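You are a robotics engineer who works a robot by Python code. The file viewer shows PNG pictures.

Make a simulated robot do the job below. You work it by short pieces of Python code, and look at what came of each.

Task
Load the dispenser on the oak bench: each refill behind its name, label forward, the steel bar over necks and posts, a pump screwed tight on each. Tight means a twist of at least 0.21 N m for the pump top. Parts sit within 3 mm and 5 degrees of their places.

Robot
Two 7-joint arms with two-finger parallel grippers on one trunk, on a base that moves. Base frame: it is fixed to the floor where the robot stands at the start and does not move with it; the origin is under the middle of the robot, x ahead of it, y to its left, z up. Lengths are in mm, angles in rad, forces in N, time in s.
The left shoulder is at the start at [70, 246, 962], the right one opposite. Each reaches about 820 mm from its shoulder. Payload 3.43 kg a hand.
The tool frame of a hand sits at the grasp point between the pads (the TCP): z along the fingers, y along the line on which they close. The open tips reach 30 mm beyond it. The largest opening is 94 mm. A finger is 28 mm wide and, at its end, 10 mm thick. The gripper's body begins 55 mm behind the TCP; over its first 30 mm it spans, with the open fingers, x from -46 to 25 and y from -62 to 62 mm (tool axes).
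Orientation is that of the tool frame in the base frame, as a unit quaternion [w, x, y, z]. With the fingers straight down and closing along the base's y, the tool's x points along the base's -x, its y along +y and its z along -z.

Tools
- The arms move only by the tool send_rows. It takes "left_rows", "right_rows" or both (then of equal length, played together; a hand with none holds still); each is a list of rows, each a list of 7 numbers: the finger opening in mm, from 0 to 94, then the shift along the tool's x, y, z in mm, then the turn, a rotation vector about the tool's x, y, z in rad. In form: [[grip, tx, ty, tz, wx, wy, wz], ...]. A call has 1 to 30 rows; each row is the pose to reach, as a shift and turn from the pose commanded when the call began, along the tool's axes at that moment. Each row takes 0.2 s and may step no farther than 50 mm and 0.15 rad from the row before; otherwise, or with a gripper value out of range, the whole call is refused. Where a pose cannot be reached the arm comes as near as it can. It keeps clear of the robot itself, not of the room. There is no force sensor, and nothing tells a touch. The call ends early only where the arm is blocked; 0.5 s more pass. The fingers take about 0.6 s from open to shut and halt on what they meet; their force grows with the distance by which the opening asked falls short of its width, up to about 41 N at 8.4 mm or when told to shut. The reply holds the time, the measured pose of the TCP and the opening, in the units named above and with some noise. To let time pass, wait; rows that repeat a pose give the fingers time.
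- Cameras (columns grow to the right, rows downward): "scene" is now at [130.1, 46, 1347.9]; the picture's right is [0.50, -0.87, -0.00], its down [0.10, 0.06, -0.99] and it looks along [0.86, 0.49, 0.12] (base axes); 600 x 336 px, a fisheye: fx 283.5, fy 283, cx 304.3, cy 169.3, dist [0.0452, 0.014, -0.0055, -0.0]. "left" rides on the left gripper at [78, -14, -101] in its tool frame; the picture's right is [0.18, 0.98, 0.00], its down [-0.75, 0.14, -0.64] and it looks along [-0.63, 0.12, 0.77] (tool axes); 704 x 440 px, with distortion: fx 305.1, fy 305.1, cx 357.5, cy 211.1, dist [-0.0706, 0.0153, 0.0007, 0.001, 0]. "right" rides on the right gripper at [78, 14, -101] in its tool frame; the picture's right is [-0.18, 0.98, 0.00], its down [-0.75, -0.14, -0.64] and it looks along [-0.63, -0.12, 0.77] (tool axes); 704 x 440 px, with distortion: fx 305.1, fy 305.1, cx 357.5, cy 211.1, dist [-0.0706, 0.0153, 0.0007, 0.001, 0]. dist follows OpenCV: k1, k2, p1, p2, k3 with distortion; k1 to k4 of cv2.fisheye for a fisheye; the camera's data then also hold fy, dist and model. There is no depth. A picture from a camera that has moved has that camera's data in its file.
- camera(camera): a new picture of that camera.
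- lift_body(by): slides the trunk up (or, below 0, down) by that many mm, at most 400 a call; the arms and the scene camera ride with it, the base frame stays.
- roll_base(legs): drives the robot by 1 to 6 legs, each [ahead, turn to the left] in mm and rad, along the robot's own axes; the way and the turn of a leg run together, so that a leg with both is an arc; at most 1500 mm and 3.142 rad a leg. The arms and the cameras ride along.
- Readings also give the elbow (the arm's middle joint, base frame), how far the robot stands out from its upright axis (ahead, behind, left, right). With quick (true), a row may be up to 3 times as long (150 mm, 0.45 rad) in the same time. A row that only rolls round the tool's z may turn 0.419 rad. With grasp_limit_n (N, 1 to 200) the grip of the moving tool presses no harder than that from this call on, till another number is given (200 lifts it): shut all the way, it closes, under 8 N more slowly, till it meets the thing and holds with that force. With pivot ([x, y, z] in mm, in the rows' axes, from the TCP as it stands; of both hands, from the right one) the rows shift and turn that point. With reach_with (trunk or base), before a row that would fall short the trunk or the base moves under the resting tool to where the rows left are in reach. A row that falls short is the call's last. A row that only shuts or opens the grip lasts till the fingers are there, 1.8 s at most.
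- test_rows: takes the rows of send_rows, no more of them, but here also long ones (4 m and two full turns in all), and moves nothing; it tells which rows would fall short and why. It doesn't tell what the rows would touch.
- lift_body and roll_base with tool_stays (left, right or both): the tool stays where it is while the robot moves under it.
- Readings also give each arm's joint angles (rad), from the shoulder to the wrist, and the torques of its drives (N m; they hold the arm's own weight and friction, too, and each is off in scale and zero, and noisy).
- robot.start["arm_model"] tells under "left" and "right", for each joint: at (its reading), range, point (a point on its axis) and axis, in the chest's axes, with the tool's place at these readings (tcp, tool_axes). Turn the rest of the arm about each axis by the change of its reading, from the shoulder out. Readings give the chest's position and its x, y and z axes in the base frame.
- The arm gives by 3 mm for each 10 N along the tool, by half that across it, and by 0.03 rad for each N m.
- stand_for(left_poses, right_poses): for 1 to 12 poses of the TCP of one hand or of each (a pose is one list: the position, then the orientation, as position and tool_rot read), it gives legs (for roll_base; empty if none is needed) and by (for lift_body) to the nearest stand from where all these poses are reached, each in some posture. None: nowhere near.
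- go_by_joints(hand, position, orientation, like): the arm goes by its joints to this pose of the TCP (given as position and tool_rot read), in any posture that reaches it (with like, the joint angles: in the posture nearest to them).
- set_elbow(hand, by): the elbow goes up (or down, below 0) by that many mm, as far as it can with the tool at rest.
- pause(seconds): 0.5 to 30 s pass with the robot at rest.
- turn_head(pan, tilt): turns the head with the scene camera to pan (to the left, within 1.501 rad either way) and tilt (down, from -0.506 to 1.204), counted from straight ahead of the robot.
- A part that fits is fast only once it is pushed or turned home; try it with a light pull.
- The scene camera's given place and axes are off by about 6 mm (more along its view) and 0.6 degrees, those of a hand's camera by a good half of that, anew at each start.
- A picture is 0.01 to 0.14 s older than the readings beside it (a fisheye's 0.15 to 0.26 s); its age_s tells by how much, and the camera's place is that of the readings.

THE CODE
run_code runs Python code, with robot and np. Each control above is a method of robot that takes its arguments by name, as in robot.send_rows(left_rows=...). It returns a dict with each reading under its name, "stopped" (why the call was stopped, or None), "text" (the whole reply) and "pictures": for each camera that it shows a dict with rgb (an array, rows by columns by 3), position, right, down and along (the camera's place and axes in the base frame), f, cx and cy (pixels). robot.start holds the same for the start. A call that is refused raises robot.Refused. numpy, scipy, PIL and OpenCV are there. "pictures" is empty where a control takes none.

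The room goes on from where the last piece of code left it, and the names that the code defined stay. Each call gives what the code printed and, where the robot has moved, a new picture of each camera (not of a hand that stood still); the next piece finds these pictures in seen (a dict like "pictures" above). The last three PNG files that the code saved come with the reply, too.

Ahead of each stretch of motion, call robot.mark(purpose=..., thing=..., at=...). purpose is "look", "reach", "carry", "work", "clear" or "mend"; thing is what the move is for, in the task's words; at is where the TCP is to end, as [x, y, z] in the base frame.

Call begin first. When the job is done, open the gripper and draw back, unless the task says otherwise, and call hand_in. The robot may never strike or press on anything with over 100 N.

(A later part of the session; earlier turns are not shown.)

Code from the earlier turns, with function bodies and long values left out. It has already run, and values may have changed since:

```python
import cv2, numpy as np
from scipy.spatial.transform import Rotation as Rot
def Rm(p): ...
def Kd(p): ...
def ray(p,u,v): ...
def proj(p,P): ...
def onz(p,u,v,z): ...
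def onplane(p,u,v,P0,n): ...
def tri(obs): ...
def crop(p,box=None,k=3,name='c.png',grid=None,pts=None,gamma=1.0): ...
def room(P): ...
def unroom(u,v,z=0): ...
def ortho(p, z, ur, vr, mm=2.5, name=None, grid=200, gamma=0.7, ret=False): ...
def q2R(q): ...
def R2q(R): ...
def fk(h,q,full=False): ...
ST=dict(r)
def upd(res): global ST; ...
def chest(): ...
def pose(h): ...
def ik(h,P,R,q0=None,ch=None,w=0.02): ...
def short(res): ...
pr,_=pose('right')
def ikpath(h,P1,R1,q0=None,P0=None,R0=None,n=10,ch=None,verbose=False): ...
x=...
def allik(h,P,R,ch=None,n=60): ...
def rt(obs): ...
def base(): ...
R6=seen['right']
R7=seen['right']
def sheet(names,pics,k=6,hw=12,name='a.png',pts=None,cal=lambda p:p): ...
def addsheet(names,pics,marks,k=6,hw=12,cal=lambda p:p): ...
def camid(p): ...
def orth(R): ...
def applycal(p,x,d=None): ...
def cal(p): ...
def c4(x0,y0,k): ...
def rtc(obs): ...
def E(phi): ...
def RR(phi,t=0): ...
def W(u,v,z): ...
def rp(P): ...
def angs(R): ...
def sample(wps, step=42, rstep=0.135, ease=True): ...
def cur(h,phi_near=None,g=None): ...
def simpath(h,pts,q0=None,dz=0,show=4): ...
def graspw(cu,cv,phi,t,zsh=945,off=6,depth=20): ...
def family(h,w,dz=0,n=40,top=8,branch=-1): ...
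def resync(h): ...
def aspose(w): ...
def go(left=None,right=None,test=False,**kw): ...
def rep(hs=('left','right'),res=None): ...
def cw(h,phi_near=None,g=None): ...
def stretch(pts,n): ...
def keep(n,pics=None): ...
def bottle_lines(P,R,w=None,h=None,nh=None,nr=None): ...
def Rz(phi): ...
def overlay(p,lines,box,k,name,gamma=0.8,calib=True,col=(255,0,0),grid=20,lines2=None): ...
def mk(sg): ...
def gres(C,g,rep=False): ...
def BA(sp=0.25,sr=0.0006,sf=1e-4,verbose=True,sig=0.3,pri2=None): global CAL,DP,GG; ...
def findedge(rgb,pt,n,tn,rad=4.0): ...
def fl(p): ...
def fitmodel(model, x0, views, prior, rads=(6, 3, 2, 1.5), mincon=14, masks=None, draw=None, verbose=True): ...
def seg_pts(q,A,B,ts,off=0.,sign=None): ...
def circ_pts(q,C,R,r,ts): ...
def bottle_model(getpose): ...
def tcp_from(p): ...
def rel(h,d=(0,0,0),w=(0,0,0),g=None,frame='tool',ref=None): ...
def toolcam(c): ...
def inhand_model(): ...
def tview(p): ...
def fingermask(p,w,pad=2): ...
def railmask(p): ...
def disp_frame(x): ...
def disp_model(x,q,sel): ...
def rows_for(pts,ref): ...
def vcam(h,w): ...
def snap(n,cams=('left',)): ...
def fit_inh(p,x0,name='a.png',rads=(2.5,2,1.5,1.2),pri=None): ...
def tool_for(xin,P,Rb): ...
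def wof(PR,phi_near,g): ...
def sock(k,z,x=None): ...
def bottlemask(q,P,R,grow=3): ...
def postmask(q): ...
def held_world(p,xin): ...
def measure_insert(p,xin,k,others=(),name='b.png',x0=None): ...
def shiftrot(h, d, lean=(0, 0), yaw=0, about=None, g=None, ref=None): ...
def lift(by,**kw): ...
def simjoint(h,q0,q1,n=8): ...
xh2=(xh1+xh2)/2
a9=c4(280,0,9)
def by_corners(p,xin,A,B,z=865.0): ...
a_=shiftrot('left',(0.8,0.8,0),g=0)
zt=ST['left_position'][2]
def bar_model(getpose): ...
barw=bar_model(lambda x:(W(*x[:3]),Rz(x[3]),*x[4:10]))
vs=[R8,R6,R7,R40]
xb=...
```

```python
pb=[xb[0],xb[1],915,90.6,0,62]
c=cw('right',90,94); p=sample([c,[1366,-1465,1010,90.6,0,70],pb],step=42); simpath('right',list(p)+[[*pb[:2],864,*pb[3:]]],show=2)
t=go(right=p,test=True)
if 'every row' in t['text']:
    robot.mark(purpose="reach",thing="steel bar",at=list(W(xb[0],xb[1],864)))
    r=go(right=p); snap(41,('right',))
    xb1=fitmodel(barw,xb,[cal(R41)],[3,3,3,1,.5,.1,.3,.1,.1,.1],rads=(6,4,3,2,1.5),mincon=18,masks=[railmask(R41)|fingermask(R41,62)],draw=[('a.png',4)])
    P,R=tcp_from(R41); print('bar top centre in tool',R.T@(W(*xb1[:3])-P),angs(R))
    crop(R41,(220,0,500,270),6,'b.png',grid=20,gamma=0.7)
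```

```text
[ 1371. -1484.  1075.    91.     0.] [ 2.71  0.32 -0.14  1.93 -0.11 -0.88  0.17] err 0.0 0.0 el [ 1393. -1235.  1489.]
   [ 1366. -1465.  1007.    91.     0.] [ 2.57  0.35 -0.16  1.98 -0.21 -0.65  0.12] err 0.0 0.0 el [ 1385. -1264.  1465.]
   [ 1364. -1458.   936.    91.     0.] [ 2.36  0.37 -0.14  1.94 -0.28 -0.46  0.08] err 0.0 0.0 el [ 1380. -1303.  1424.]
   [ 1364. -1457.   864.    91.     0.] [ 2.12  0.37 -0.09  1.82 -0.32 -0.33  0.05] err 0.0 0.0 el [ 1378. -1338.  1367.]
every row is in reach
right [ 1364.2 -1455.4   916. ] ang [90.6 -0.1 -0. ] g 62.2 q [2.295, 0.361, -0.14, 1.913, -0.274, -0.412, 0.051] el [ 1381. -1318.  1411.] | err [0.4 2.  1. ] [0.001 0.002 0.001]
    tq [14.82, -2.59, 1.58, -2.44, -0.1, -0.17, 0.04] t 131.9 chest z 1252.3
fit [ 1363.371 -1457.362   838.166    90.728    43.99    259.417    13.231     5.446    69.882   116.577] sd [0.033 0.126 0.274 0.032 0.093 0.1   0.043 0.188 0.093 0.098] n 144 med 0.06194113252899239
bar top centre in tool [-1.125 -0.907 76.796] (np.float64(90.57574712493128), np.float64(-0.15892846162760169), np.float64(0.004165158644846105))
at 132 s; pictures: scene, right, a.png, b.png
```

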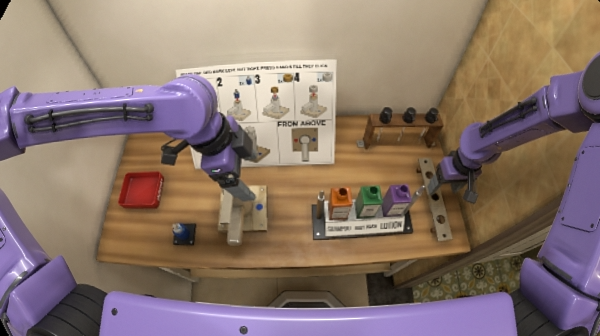

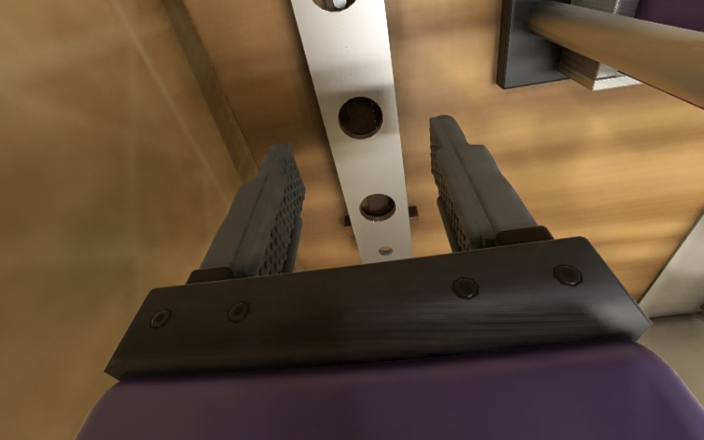

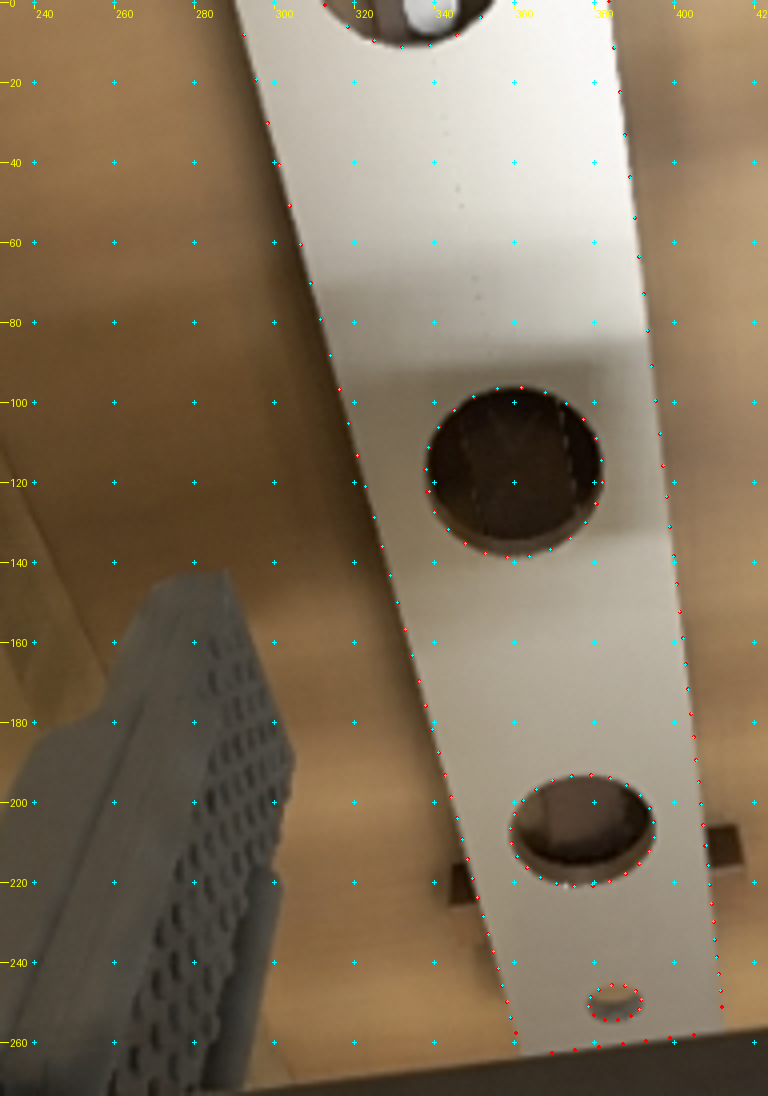

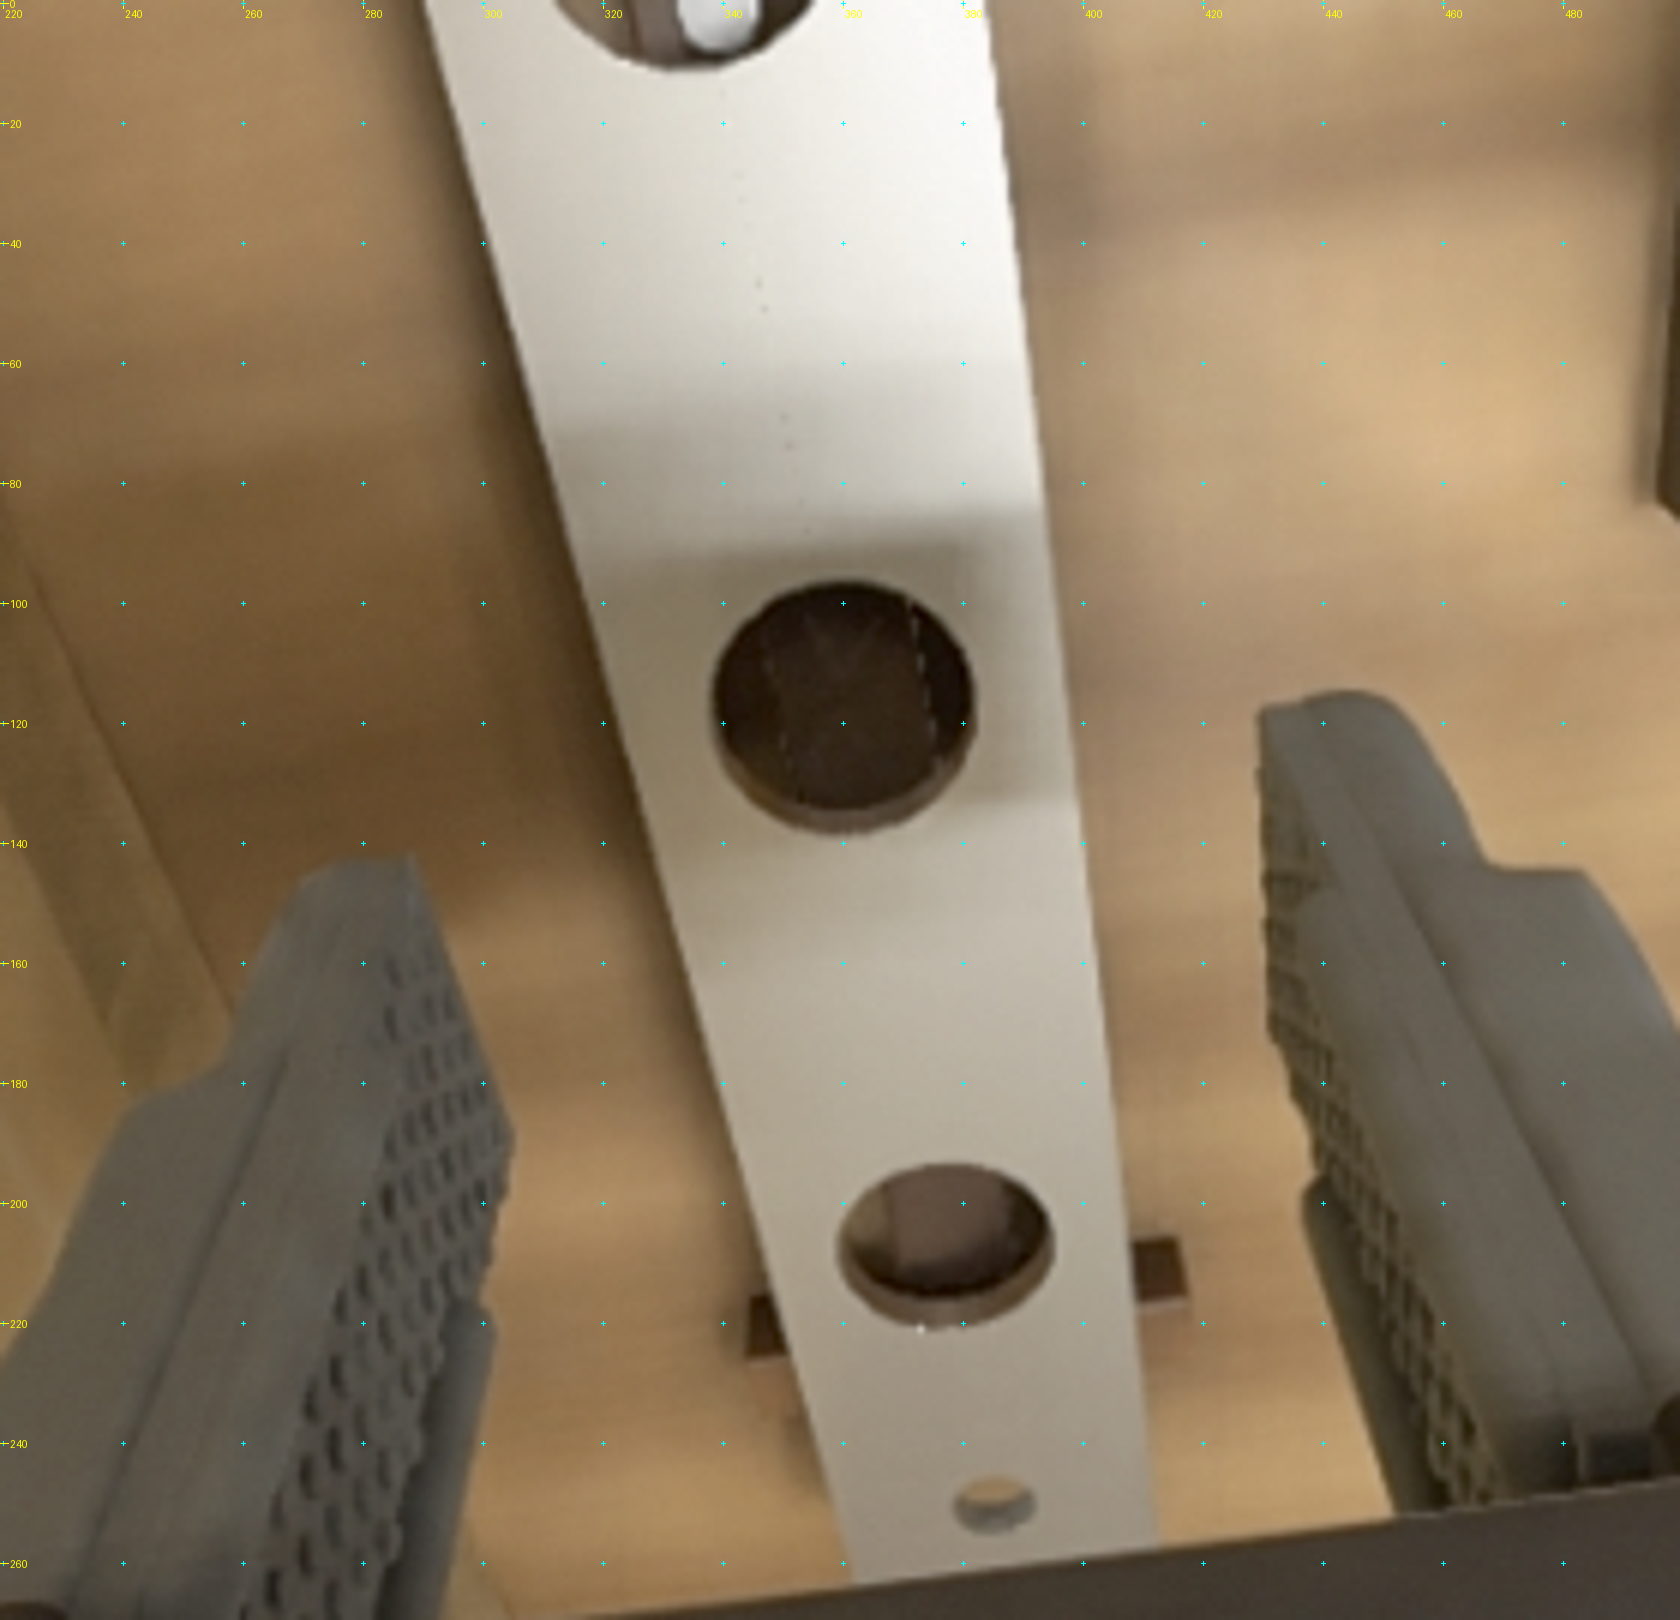

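```python
import inspect
print(cw('right',90,62), cw('left',0,80))
snap(42,['right','left','scene'])
from PIL import Image
Image.fromarray(R42['rgb']).save('/tmp/r42.png');Image.fromarray(L42['rgb']).save('/tmp/l42.png');Image.fromarray(S42['rgb']).resize((1200,672)).save('/tmp/s42.png')
print(ST.keys())
print(ST.get('text'))
```

```text
[np.float64(1363.722620144455), np.float64(-1457.4253101281597), np.float64(915.0), np.float64(90.60000000000002), np.float64(-0.0), 62] [np.float64(1850.0), np.float64(-1420.0000000000002), np.float64(1085.0), np.float64(0.8000000000000114), np.float64(14.999999999999998), 80]
dict_keys(['stopped', 'text', 'time_s', 'left_position', 'left_tool_rot', 'left_grip_width', 'left_joint angles', 'left_joint torques', 'left_elbow', 'right_position', 'right_tool_rot', 'right_grip_width', 'right_joint angles', 'right_joint torques', 'right_elbow', 'trunk travel left (down, up)', 'robot x, y, heading', 'stands out', 'chest position', 'chest axes', 'head pan, tilt', 'pictures', 'right hand out of reach, approached as far as the arm can', "left joints allow a turn about the tool's z of", 'cut short', "right joints allow a turn about the tool's z of", 'left hand out of reach, approached as far as the arm can'])
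time_s: 1.4
left_position: [503.3, 222.6, 1062.3]
left_tool_rot: [-0.001, 0.0, 1.0, 0.0]
left_grip_width: 94.1
left_joint angles: [2.871, 0.157, 0.244, 1.363, 0.387, -1.88, 0.803]
left_joint torques: [13.74, -0.54, 0.88, -10.33, -0.06, -0.22, -0.01]
left_elbow: [175.1, 286.5, 1230.0]
right_position: [583.8, -167.0, 1112.4]
right_tool_rot: [0.0, 0.0, 1.0, 0.0]
right_grip_width: 94.0
right_joint angles: [2.335, 0.037, 0.742, 0.45, 1.482, 2.613, 2.356]
right_joint torques: [18.05, 1.51, 2.26, -5.12, -0.05, -0.04, 0.02]
right_elbow: [295.0, -235.0, 1147.1]
trunk travel left (down, up): [-542.0, 298.0]
robot x, y, heading: [3.8, -4.6, 0.001]
stands out: [644.0, 272.0, 346.0, 315.0]
chest position: [0.7, -0.2, 961.6]
chest axes: [[1.0, 0.0, -0.0002], [0.0, 1.0, 0.0], [0.0002, 0.0, 1.0]]
head pan, tilt: [0.0, 0.449]
at 132 s; pictures: r42.png, l42.png, s42.png
```

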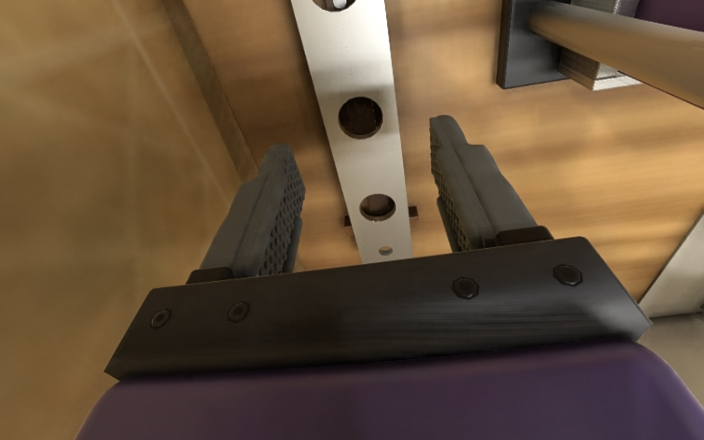

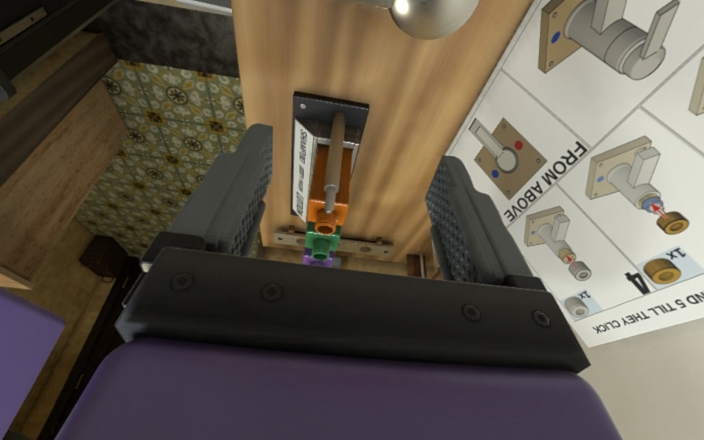

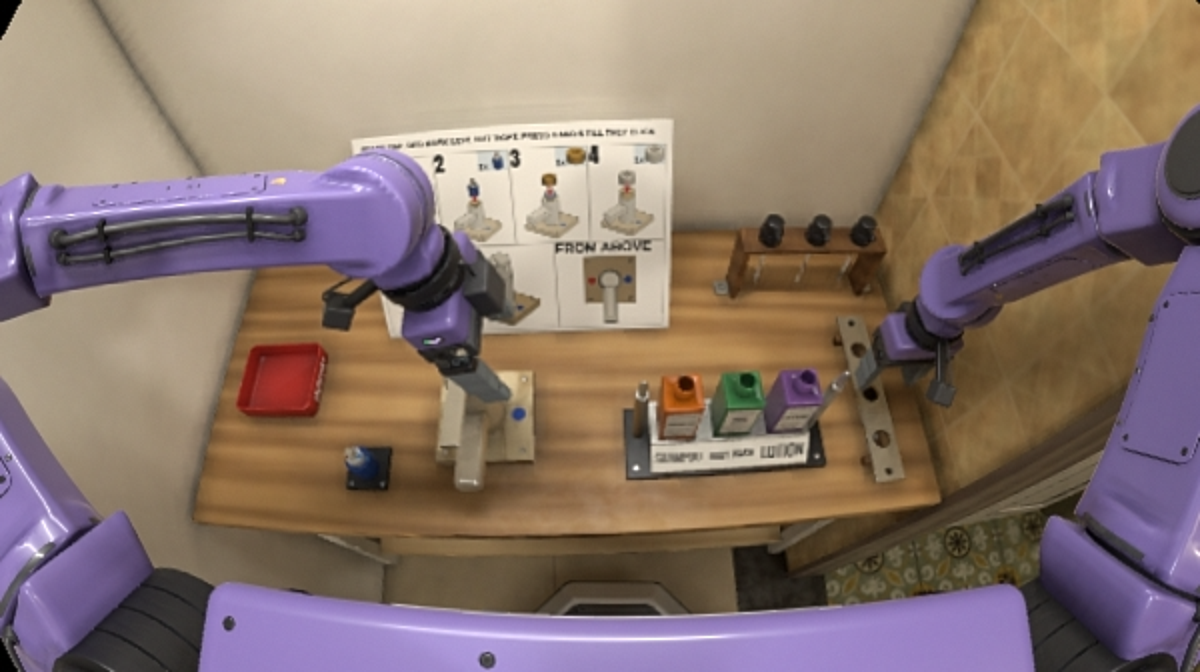

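```python
crop(R42,(260,0,460,280),4,'a.png',gamma=0.7)
crop(S42,(380,90,500,260),6,'b.png',gamma=0.8)
rep()
print(xb, xb1)
```

```text
left [ 1850.1 -1421.   1083.1] ang [ 0.8 14.9  0.2] g 80.0 q [2.344, 0.843, 0.827, 2.281, -0.859, -1.096, -0.087] el [ 2179. -1286.  1383.] | err [ 0.1 -1.  -1.9] [-0.004  0.002  0.   ]
    tq [12.37, -2.52, 4.98, -3.9, 0.02, -0.02, -0.01] t 131.9 chest z 1252.3
right [ 1364.2 -1455.4   916. ] ang [90.6 -0.1 -0. ] g 62.2 q [2.295, 0.361, -0.14, 1.913, -0.274, -0.412, 0.051] el [ 1381. -1318.  1411.] | err [0.4 2.  1. ] [0.001 0.002 0.001]
    tq [14.82, -2.59, 1.58, -2.44, -0.1, -0.17, 0.04] t 131.9 chest z 1252.3
[ 1363.723 -1457.425   840.429    90.639    44.218   259.417    13.138     5.26     69.886   116.578] [ 1363.371 -1457.362   838.166    90.728    43.99    259.417    13.231     5.446    69.882   116.577]
at 132 s; pictures: a.png, b.png
```

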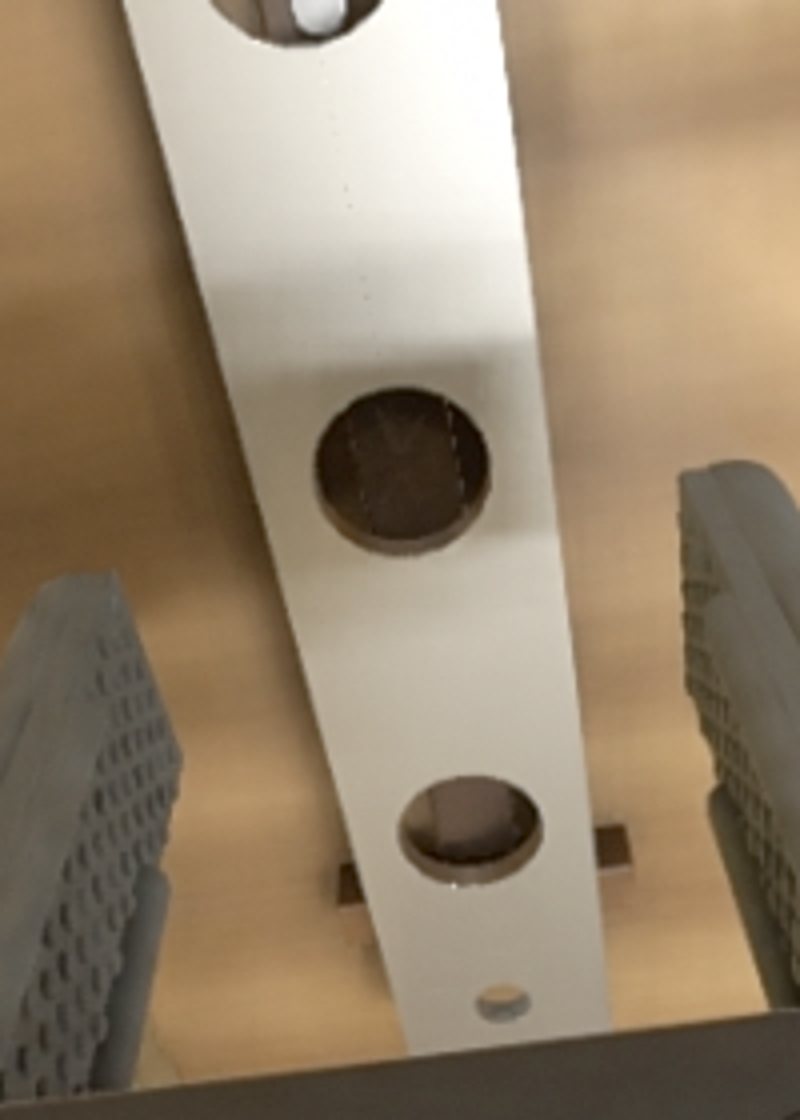

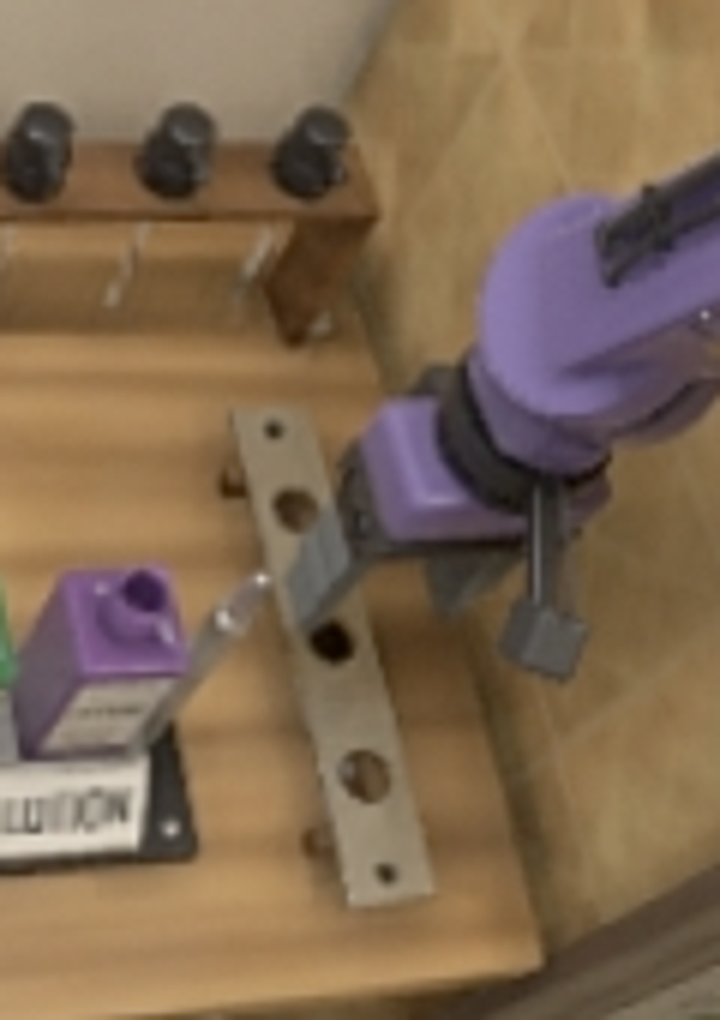

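```python
robot.mark(purpose='reach',thing='steel bar',at=list(W(1363.4,-1457.4,861.5)))
w=[1363.4,-1457.4,861.5,90.7,0,58]
go(right=[cw('right',90,62),w])
snap(43,['right'])
def show(p,name,k=1,gamma=1.0):
    im=(255*(p['rgb']/255.)**gamma).astype('uint8')
    Image.fromarray(im).resize((int(im.shape[1]*k),int(im.shape[0]*k)),Image.LANCZOS).save('/tmp/'+name)
show(R43,'r43.png',2,0.8)
```

```text
Traceback (most recent call last):
  File "code92", line 3, in <module>
    go(right=[cw('right',90,62),w])
    ~~^^^^^^^^^^^^^^^^^^^^^^^^^^^^^
  File "code33", line 22, in go
    res=upd(robot.send_rows(**{h+'_rows':rows_for(s[a:b],CMD[h]) for h,s in seqs.items()},**kw))
            ~~~~~~~~~~~~~~~^^^^^^^^^^^^^^^^^^^^^^^^^^^^^^^^^^^^^^^^^^^^^^^^^^^^^^^^^^^^^^^^^^^^
Refused: row 2 steps farther than a row can; nothing moved
at 132 s; pictures: scene
```

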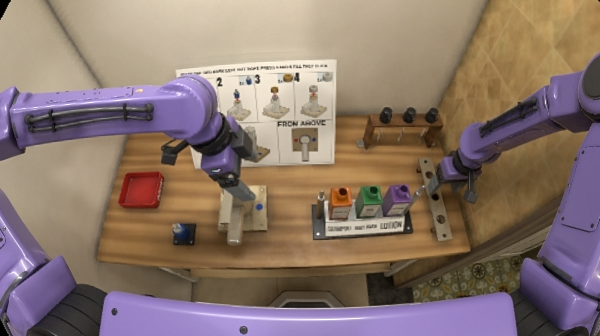

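```python
s=sample([cw('right',90,62),w],step=20)
print(np.round(np.array(s),1))
go(right=s)
snap(43,['right'])
def show(p,name,k=1,gamma=1.0):
    im=(255*(p['rgb']/255.)**gamma).astype('uint8')
    Image.fromarray(im).resize((int(im.shape[1]*k),int(im.shape[0]*k)),Image.LANCZOS).save('/tmp/'+name)
show(R43,'r43.png',2,0.8)
```

```text
[[ 1363.7 -1457.4   905.     90.6     0.     61.3]
 [ 1363.6 -1457.4   888.3    90.6     0.     60. ]
 [ 1363.5 -1457.4   871.5    90.7     0.     58.7]
 [ 1363.4 -1457.4   861.5    90.7     0.     58. ]]
right [ 1363.  -1456.5   861. ] ang [90.6 -0.3  0. ] g 58.6 q [2.105, 0.37, -0.098, 1.808, -0.291, -0.325, 0.03] el [ 1379. -1339.  1363.] | err [-0.4  0.9 -0.5] [-0.     0.004  0.002]
    tq [15.31, -2.68, 1.26, -2.57, -0.07, -0.01, 0.02] t 133.4 chest z 1252.3
at 133 s; pictures: scene, right, r43.png
```

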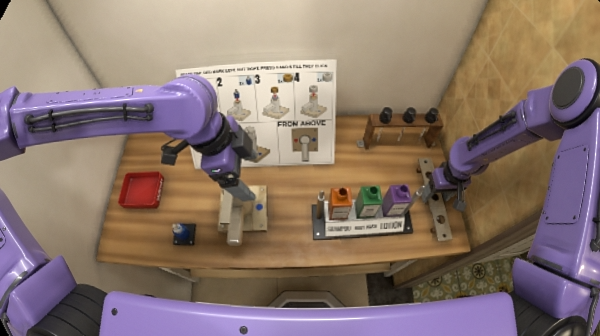

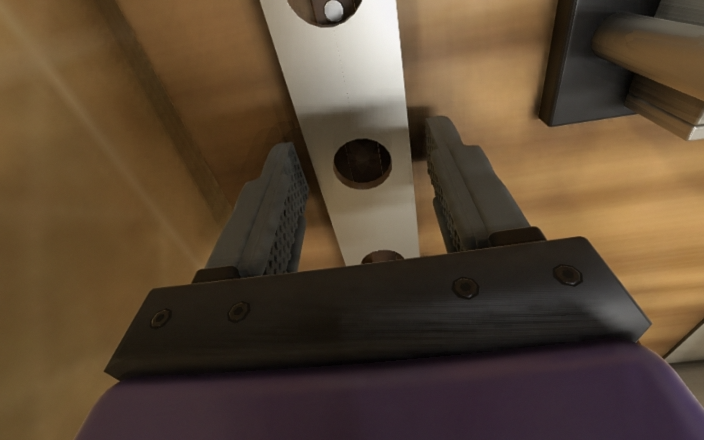

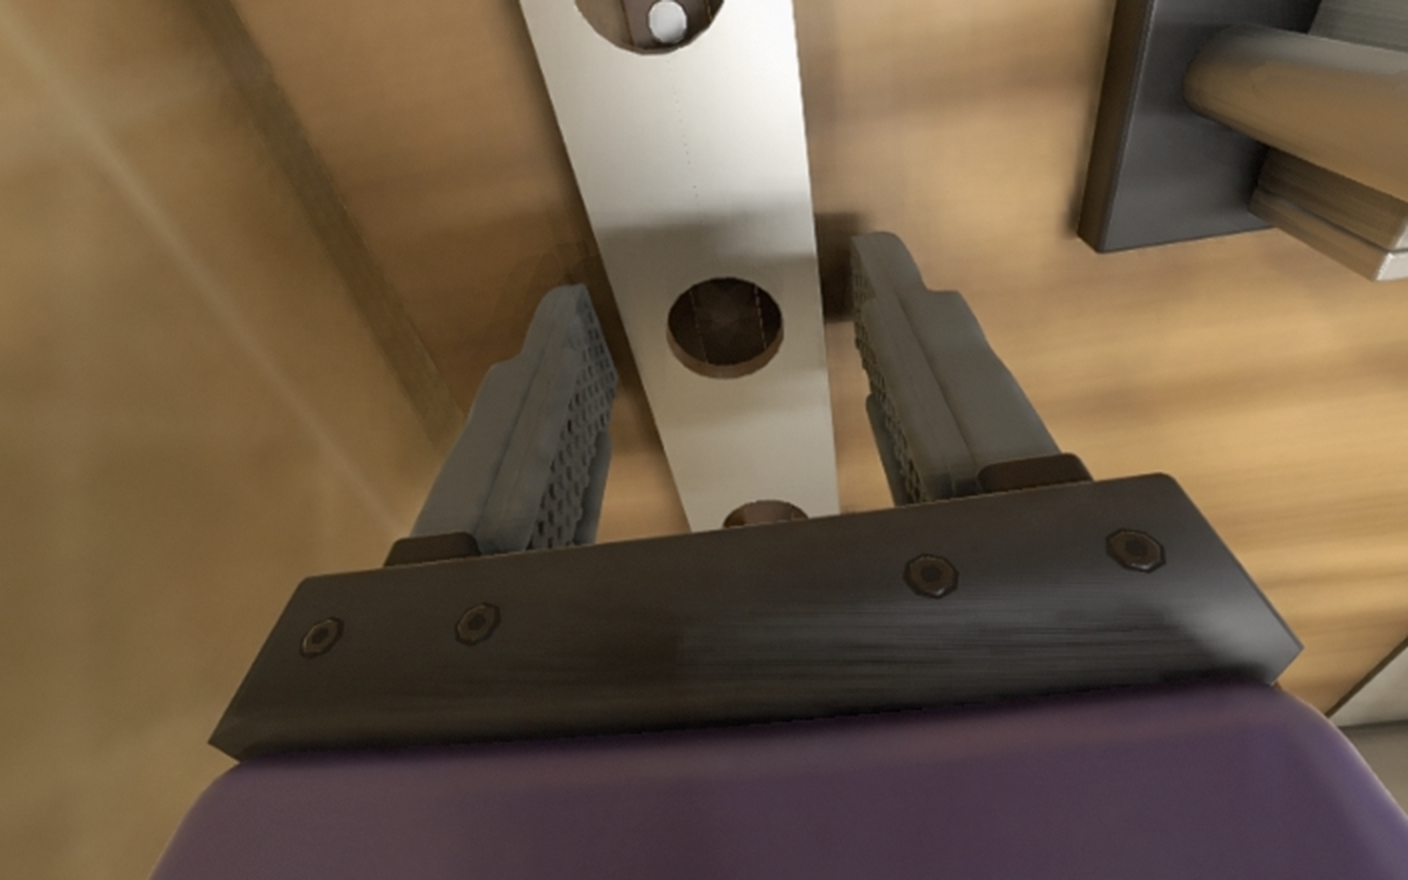

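```python
print(type(R43), R43.keys())
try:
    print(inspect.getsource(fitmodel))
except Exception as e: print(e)
r=barw(xb1)
print(type(r), len(r)); 
try:
    print([np.shape(a) for a in r][:10])
except Exception as e: print(e)
print(tcp_from(R43))
pr=np.array([5,5,5,2,.05,.05,.3,.3,.05,.05])
x=fitmodel(barw,xb1,[R43],pr,masks=[fingermask(R43,58)],draw='fit')
print(x)
```

```text
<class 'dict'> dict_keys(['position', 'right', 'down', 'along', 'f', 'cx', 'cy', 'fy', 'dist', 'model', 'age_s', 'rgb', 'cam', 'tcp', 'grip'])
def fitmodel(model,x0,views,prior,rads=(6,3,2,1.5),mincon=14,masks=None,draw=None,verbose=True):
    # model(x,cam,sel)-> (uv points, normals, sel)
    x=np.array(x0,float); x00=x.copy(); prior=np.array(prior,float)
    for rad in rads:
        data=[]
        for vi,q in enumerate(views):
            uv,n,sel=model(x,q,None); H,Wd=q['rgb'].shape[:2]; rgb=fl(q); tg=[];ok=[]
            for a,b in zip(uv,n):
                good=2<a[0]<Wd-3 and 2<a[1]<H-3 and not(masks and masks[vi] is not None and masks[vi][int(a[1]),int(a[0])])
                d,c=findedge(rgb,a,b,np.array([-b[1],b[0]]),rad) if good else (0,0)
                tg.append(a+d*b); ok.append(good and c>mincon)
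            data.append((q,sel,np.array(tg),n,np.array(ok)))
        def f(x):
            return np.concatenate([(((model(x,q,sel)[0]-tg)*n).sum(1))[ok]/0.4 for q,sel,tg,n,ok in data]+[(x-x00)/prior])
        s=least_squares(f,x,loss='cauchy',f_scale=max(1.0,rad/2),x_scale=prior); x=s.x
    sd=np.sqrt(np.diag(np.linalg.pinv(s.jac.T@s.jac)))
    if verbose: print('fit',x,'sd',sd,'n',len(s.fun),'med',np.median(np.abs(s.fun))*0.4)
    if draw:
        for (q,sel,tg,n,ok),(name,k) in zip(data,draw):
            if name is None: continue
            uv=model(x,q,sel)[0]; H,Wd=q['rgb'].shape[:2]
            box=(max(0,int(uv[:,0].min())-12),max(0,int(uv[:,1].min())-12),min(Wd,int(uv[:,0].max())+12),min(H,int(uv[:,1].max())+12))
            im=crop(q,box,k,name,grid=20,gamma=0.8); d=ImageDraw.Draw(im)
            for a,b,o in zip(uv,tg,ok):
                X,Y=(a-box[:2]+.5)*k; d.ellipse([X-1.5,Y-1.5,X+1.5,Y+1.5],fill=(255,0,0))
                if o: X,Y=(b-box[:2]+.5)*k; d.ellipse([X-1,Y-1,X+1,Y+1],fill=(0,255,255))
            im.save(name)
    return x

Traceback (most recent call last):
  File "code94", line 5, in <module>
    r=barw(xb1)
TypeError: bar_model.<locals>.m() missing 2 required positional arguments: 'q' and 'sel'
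at 133 s; pictures: none, as the robot has not moved
```

```python
q=cal(R43)
x=fitmodel(barw,xb1,[q],[5,5,5,2,.05,.05,.3,.3,.05,.05],masks=[fingermask(R43,58)|railmask(R43)],draw=[('fit.png',4)])
P,R=tcp_from(q) if False else R43['tcp'] if isinstance(R43['tcp'],tuple) else (None,None)
print(R43['tcp'], tcp_from(q))
Pt,Rt=tcp_from(q); print('bar top in tool',Rt.T@(W(*x[:3])-Pt))
```

```text
fit [ 1364.169 -1456.87    838.948    90.659    43.957   259.417    13.283     5.446    69.898   116.577] sd [0.03  0.089 0.156 0.04  0.064 0.05  0.038 0.3   0.055 0.05 ] n 98 med 0.07830077469709656
(array([1992.3, -100.9,  861. ]), array([[-0.702,  0.712, -0.003],
       [ 0.712,  0.702,  0.003],
       [ 0.004,  0.   , -1.   ]])) (array([1995.474, -106.163,  856.496]), array([[-0.702,  0.713,  0.002],
       [ 0.713,  0.702, -0.001],
       [-0.002,  0.001, -1.   ]]))
bar top in tool [ 5.682  2.534 17.538]
at 133 s; pictures: fit.png
```

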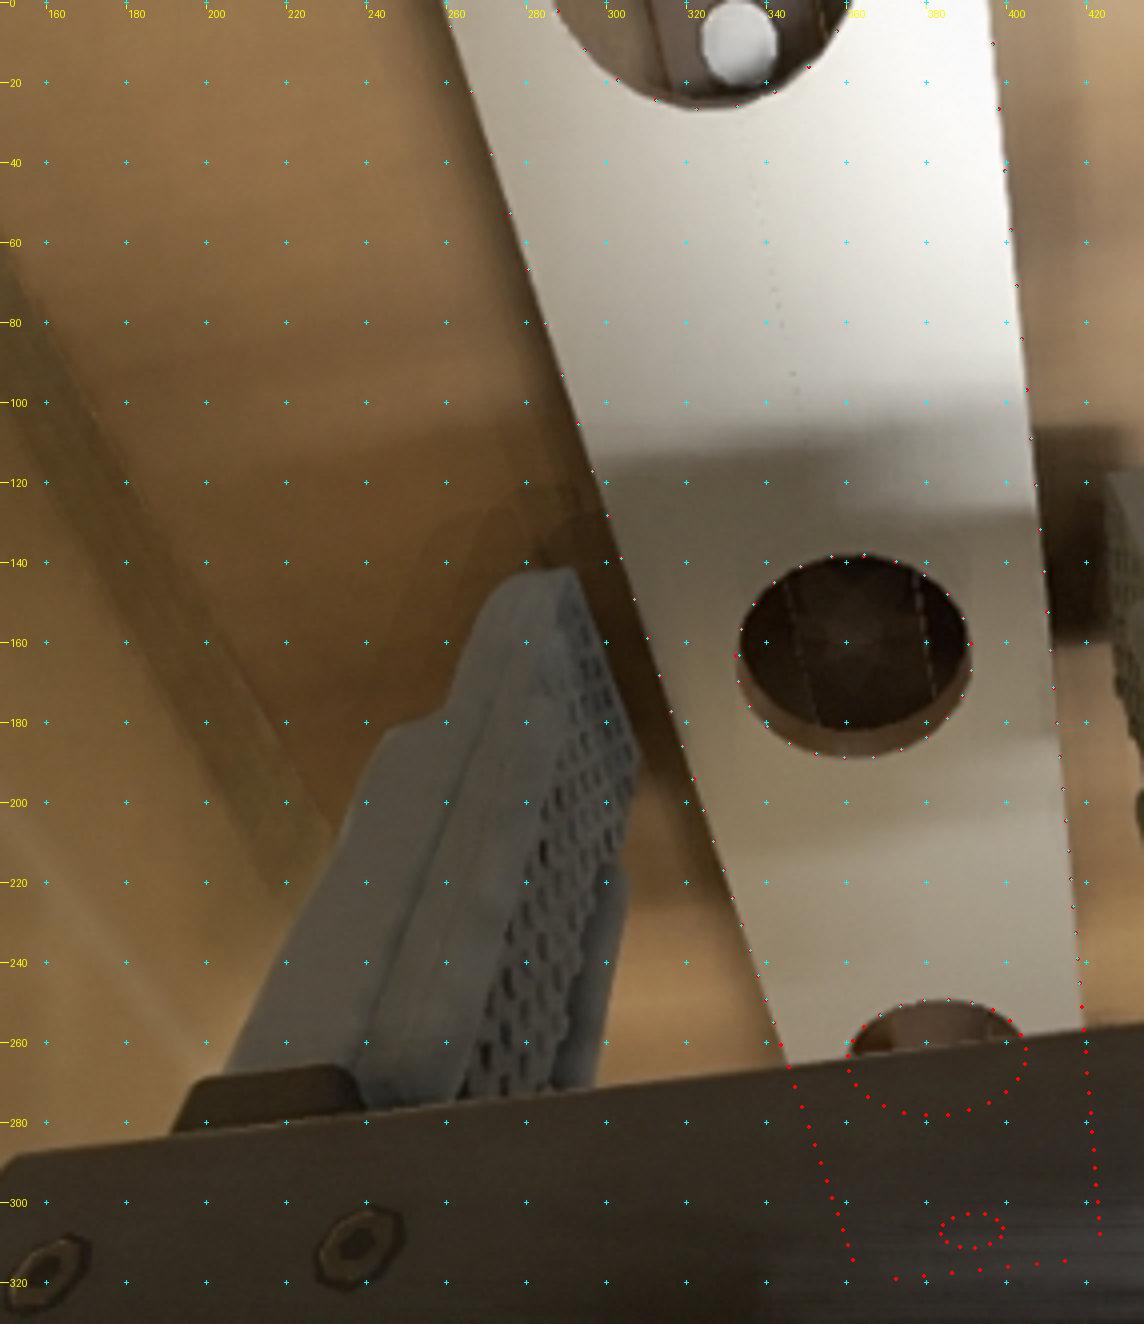

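```python
Pt,Rt=tcp_from(R43); print('bar top in tool',Rt.T@(W(*x[:3])-Pt))
def gp_t(x):
    R=Rot.from_rotvec(np.radians(x[3:6])).as_matrix()
    return np.array(x[:3]),R,44.0,259.417,13.25,5.4,69.9,116.6
bart=bar_model(gp_t)
T=tview(R43)
xt=fitmodel(bart,[-0.5,-0.8,22.2,0,0,0],[T],[3,3,3,.3,.3,2],masks=[fingermask(R43,58)|railmask(R43)])
for th in (4,4.5,5,5.5,6):
    print(th, proj(T,[xt[0]-13.25,xt[1],xt[2]+th]))
print(R43['rgb'][176:192,363])
```

```text
bar top in tool [ 0.113 -0.248 22.022]
fit [ 0.046 -0.26  22.156 -0.002 -0.316 -0.193] sd [0.064 0.032 0.117 0.268 0.128 0.042] n 94 med 0.08231657958256991
4 [[366.566 183.798]]
4.5 [[366.541 183.209]]
5 [[366.515 182.623]]
5.5 [[366.49 182.04]]
6 [[366.464 181.46 ]]
[[ 18  11   7]
 [ 18  12   7]
 [ 16  11   5]
 [ 15   9   4]
 [ 16  10   4]
 [ 15   7   0]
 [ 31  20   9]
 [ 51  37  24]
 [ 55  39  25]
 [ 57  41  26]
 [ 60  44  28]
 [ 62  45  30]
 [ 64  48  32]
 [ 89  72  53]
 [119 102  79]
 [123 106  81]]
at 133 s; pictures: none, as the robot has not moved
```

```python
w=cw('right',90,0)
go(right=[w])
snap(44,['right'])
T=tview(R44)
xt=fitmodel(bart,xt,[T],[3,3,3,.3,.3,2],masks=[fingermask(R44,43,)|railmask(R44)])
print(ST['right_grip_width'])
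if 40<ST['right_grip_width']<45:
    robot.mark(purpose='carry',thing='steel bar',at=list(W(1582.2,-1420.0,985)))
    w2=list(w); w2[2]+=25
    go(right=sample([w,w2],step=14))
    snap(45,['right'])
    xt2=fitmodel(bart,xt,[tview(R45)],[3,3,3,1,2,2],masks=[fingermask(R45,43)|railmask(R45)],draw=[('fit.png',3)])
```

```text
right [ 1363.1 -1456.9   860.5] ang [91.  -0.1 -0.1] g 43.3 q [2.103, 0.37, -0.098, 1.806, -0.295, -0.325, 0.026] el [ 1379. -1339.  1363.] | err [-0.3  0.5 -1. ] [ 0.003  0.001 -0.005]
    tq [15.55, -2.57, 0.96, -2.66, 0.07, -0.17, 0.1] t 134.3 chest z 1252.3
fit [ 0.509 -0.146 21.701 -0.029 -0.336 -0.021] sd [0.063 0.041 0.12  0.27  0.119 0.051] n 74 med 0.06981459068160374
43.3
right [ 1364.1 -1459.5   888.5] ang [90.7 -0.2 -0.1] g 43.3 q [2.197, 0.361, -0.117, 1.859, -0.279, -0.368, 0.037] el [ 1380. -1329.  1388.] | err [ 0.7 -2.1  2. ] [ 0.002  0.004 -0.   ]
    tq [16.27, -2.96, 0.99, -2.48, 0.02, -0.09, 0.11] t 135.4 chest z 1252.3
fit [ 0.487 -0.133 21.725 -0.039 -0.372 -0.04 ] sd [0.068 0.048 0.137 0.567 0.134 0.048] n 73 med 0.08275453182530298
at 135 s; pictures: scene, right, fit.png
```

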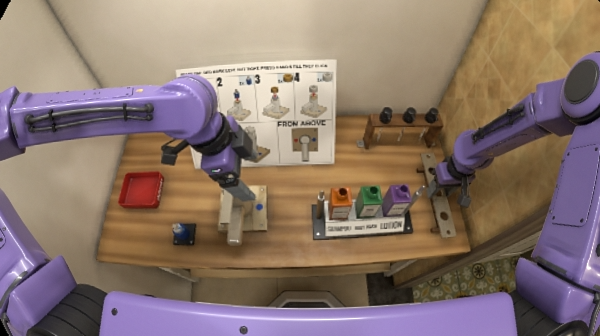

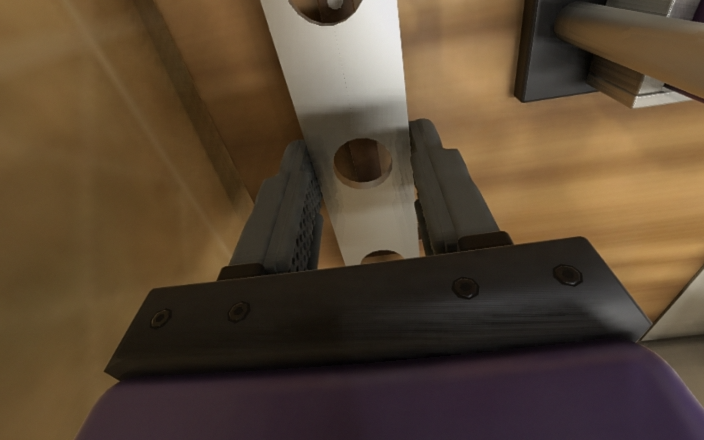

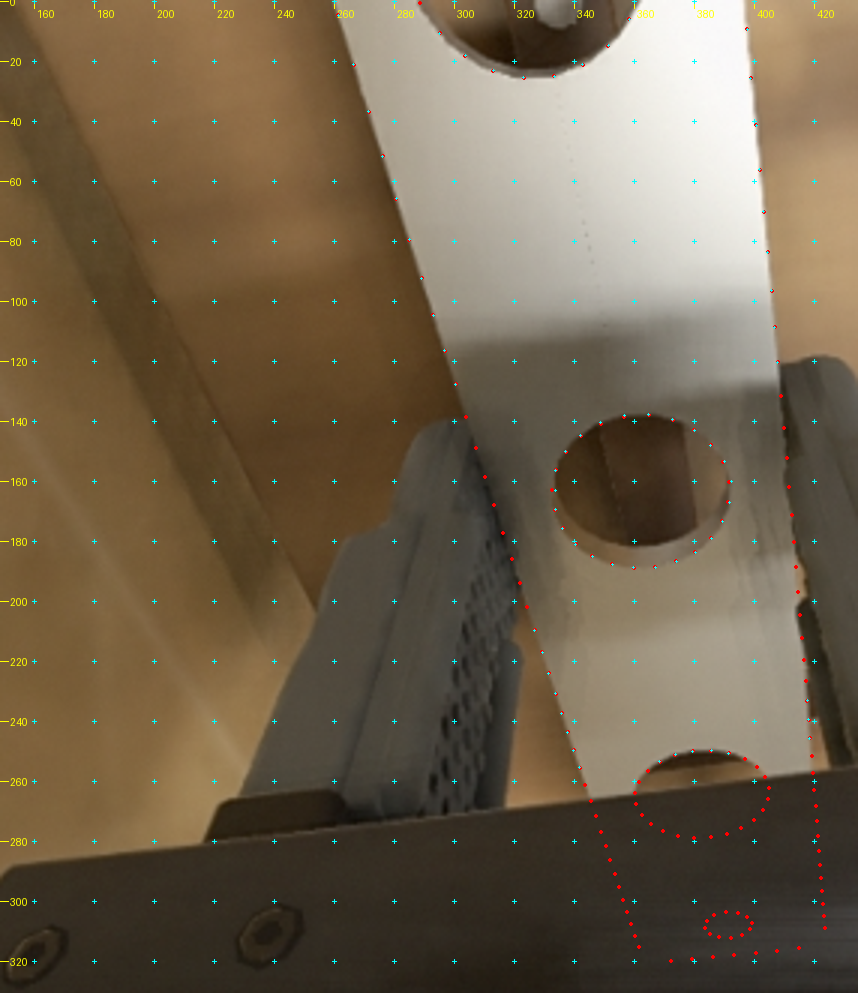

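```python
w0=cw('right',90,0)
wps=[w0,[1368,-1454,975,90.7,0,0],[1410,-1445,1042,97,0,0],[1500,-1430,1052,140,0,0],[1575,-1421,1042,178,0,0],[1582.7,-1420.3,1023,180.7,0,0]]
s=sample(wps,step=36,rstep=0.12)
print(np.round(s,1))
t=go(right=s,test=True)
try: simpath('right',s)
except Exception as e: print(e)
# clearance of bar over post/necks
for w in sample(wps,step=8,rstep=0.03):
    P,R=aspose(w); pts=np.array([[x,y,30] for x in np.linspace(-130,130,53) for y in(-22,0,22)]+[[0,40,30],[0,-40,30]])@R.T+P
    r=np.array([rp(p) for p in pts]); 
    d=np.min(np.hypot(np.hypot(r[:,0]-1465.9,r[:,1]+1420.7),np.maximum(r[:,2]-986.6,0)))
    if d<30 or r[:,0].min()<1320: print(np.round(w,0),round(d),round(r[:,0].min()))
```

```text
[[ 1363.6 -1457.2   904.5    90.7     0.      0. ]
 [ 1365.  -1456.1   938.6    90.7     0.      0. ]
 [ 1367.7 -1454.2   972.6    90.7     0.      0. ]
 [ 1378.4 -1451.3  1004.6    91.9     0.      0. ]
 [ 1397.4 -1447.4  1032.6    94.6     0.      0. ]
 [ 1422.4 -1442.7  1044.5   100.4     0.      0. ]
 [ 1439.1 -1439.7  1047.4   106.9     0.      0. ]
 [ 1452.3 -1437.4  1049.2   113.5     0.      0. ]
 [ 1464.1 -1435.4  1050.5   120.      0.      0. ]
 [ 1475.4 -1433.6  1051.3   126.5     0.      0. ]
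 [ 1486.8 -1431.9  1051.8   133.      0.      0. ]
 [ 1499.1 -1430.1  1052.    139.5     0.      0. ]
 [ 1511.9 -1428.4  1051.9   146.1     0.      0. ]
 [ 1524.  -1426.8  1051.3   152.6     0.      0. ]
 [ 1536.  -1425.3  1050.3   159.1     0.      0. ]
 [ 1548.3 -1423.9  1048.6   165.6     0.      0. ]
 [ 1561.5 -1422.4  1045.9   172.2     0.      0. ]
 [ 1576.8 -1420.8  1040.    178.7     0.      0. ]
 [ 1582.7 -1420.3  1023.    180.7     0.      0. ]]
every row is in reach
   [ 1378. -1451.  1005.    92.     0.] [ 2.6   0.31 -0.17  2.05 -0.2  -0.6   0.09] err 0.0 0.0 el [ 1395. -1262.  1472.]
   [ 1452. -1437.  1049.   113.     0.] [ 2.75  0.26 -0.    2.19 -0.25 -0.69 -0.  ] err 0.0 0.0 el [ 1417. -1230.  1500.]
   [ 1499. -1430.  1052.   140.     0.] [ 2.75  0.28  0.15  2.23 -0.38 -0.72 -0.2 ] err 0.0 0.0 el [ 1414. -1231.  1499.]
   [ 1548. -1424.  1049.   166.     0.] [ 2.68  0.29  0.32  2.23 -0.49 -0.76 -0.4 ] err 0.0 0.0 el [ 1416. -1246.  1491.]
   [ 1583. -1420.  1023.   181.     0.] [ 2.57  0.23  0.42  2.21 -0.6  -0.7  -0.51] err 0.0 0.0 el [ 1434. -1275.  1476.]
[ 1568. -1422.  1044.   175.     0.     0.] 29 1436
[ 1572. -1421.  1043.   177.     0.     0.] 27 1441
[ 1576. -1421.  1041.   178.     0.     0.] 25 1445
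[ 1579. -1421.  1034.   179.     0.     0.] 18 1449
[ 1581. -1420.  1027.   180.     0.     0.] 10 1451
[ 1583. -1420.  1023.   181.     0.     0.] 7 1452
at 135 s; pictures: scene
```

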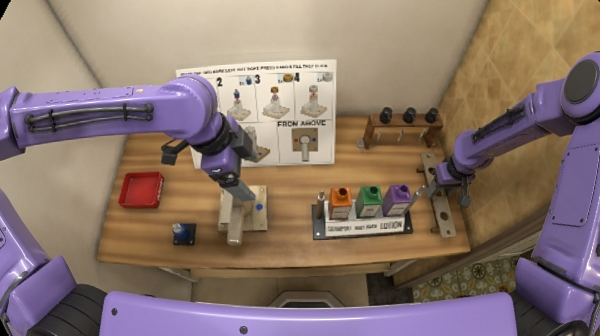

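```python
go(right=s)
snap(46,['right','left','scene'])
xt3=fitmodel(bart,xt2,[tview(R46)],[3,3,3,1,2,2],masks=[fingermask(R46,43)|railmask(R46)])
crop(R46,(230,0,480,290),4,'a.png',gamma=0.8,grid=20)
crop(L46,(260,130,400,290),7,'b.png',gamma=0.8,grid=20)
crop(S46,(290,140,450,250),7,'c.png',gamma=0.8,grid=20)
```

```text
right [ 1582.7 -1421.3  1026.5] ang [180.8  -0.1  -0.1] g 43.3 q [2.559, 0.253, 0.429, 2.204, -0.618, -0.726, -0.482] el [ 1426. -1270.  1477.] | err [-0.  -1.   3.5] [ 0.001  0.003 -0.002]
    tq [12.79, 1.06, 3.82, -3.28, -0.15, 0.1, 0.14] t 139.9 chest z 1252.3
fit [ 0.476 -0.147 21.717 -0.641 -0.305 -0.02 ] sd [0.075 0.051 0.157 0.635 0.158 0.054] n 73 med 0.11777655630468525
at 140 s; pictures: scene, right, a.png, b.png, c.png
```

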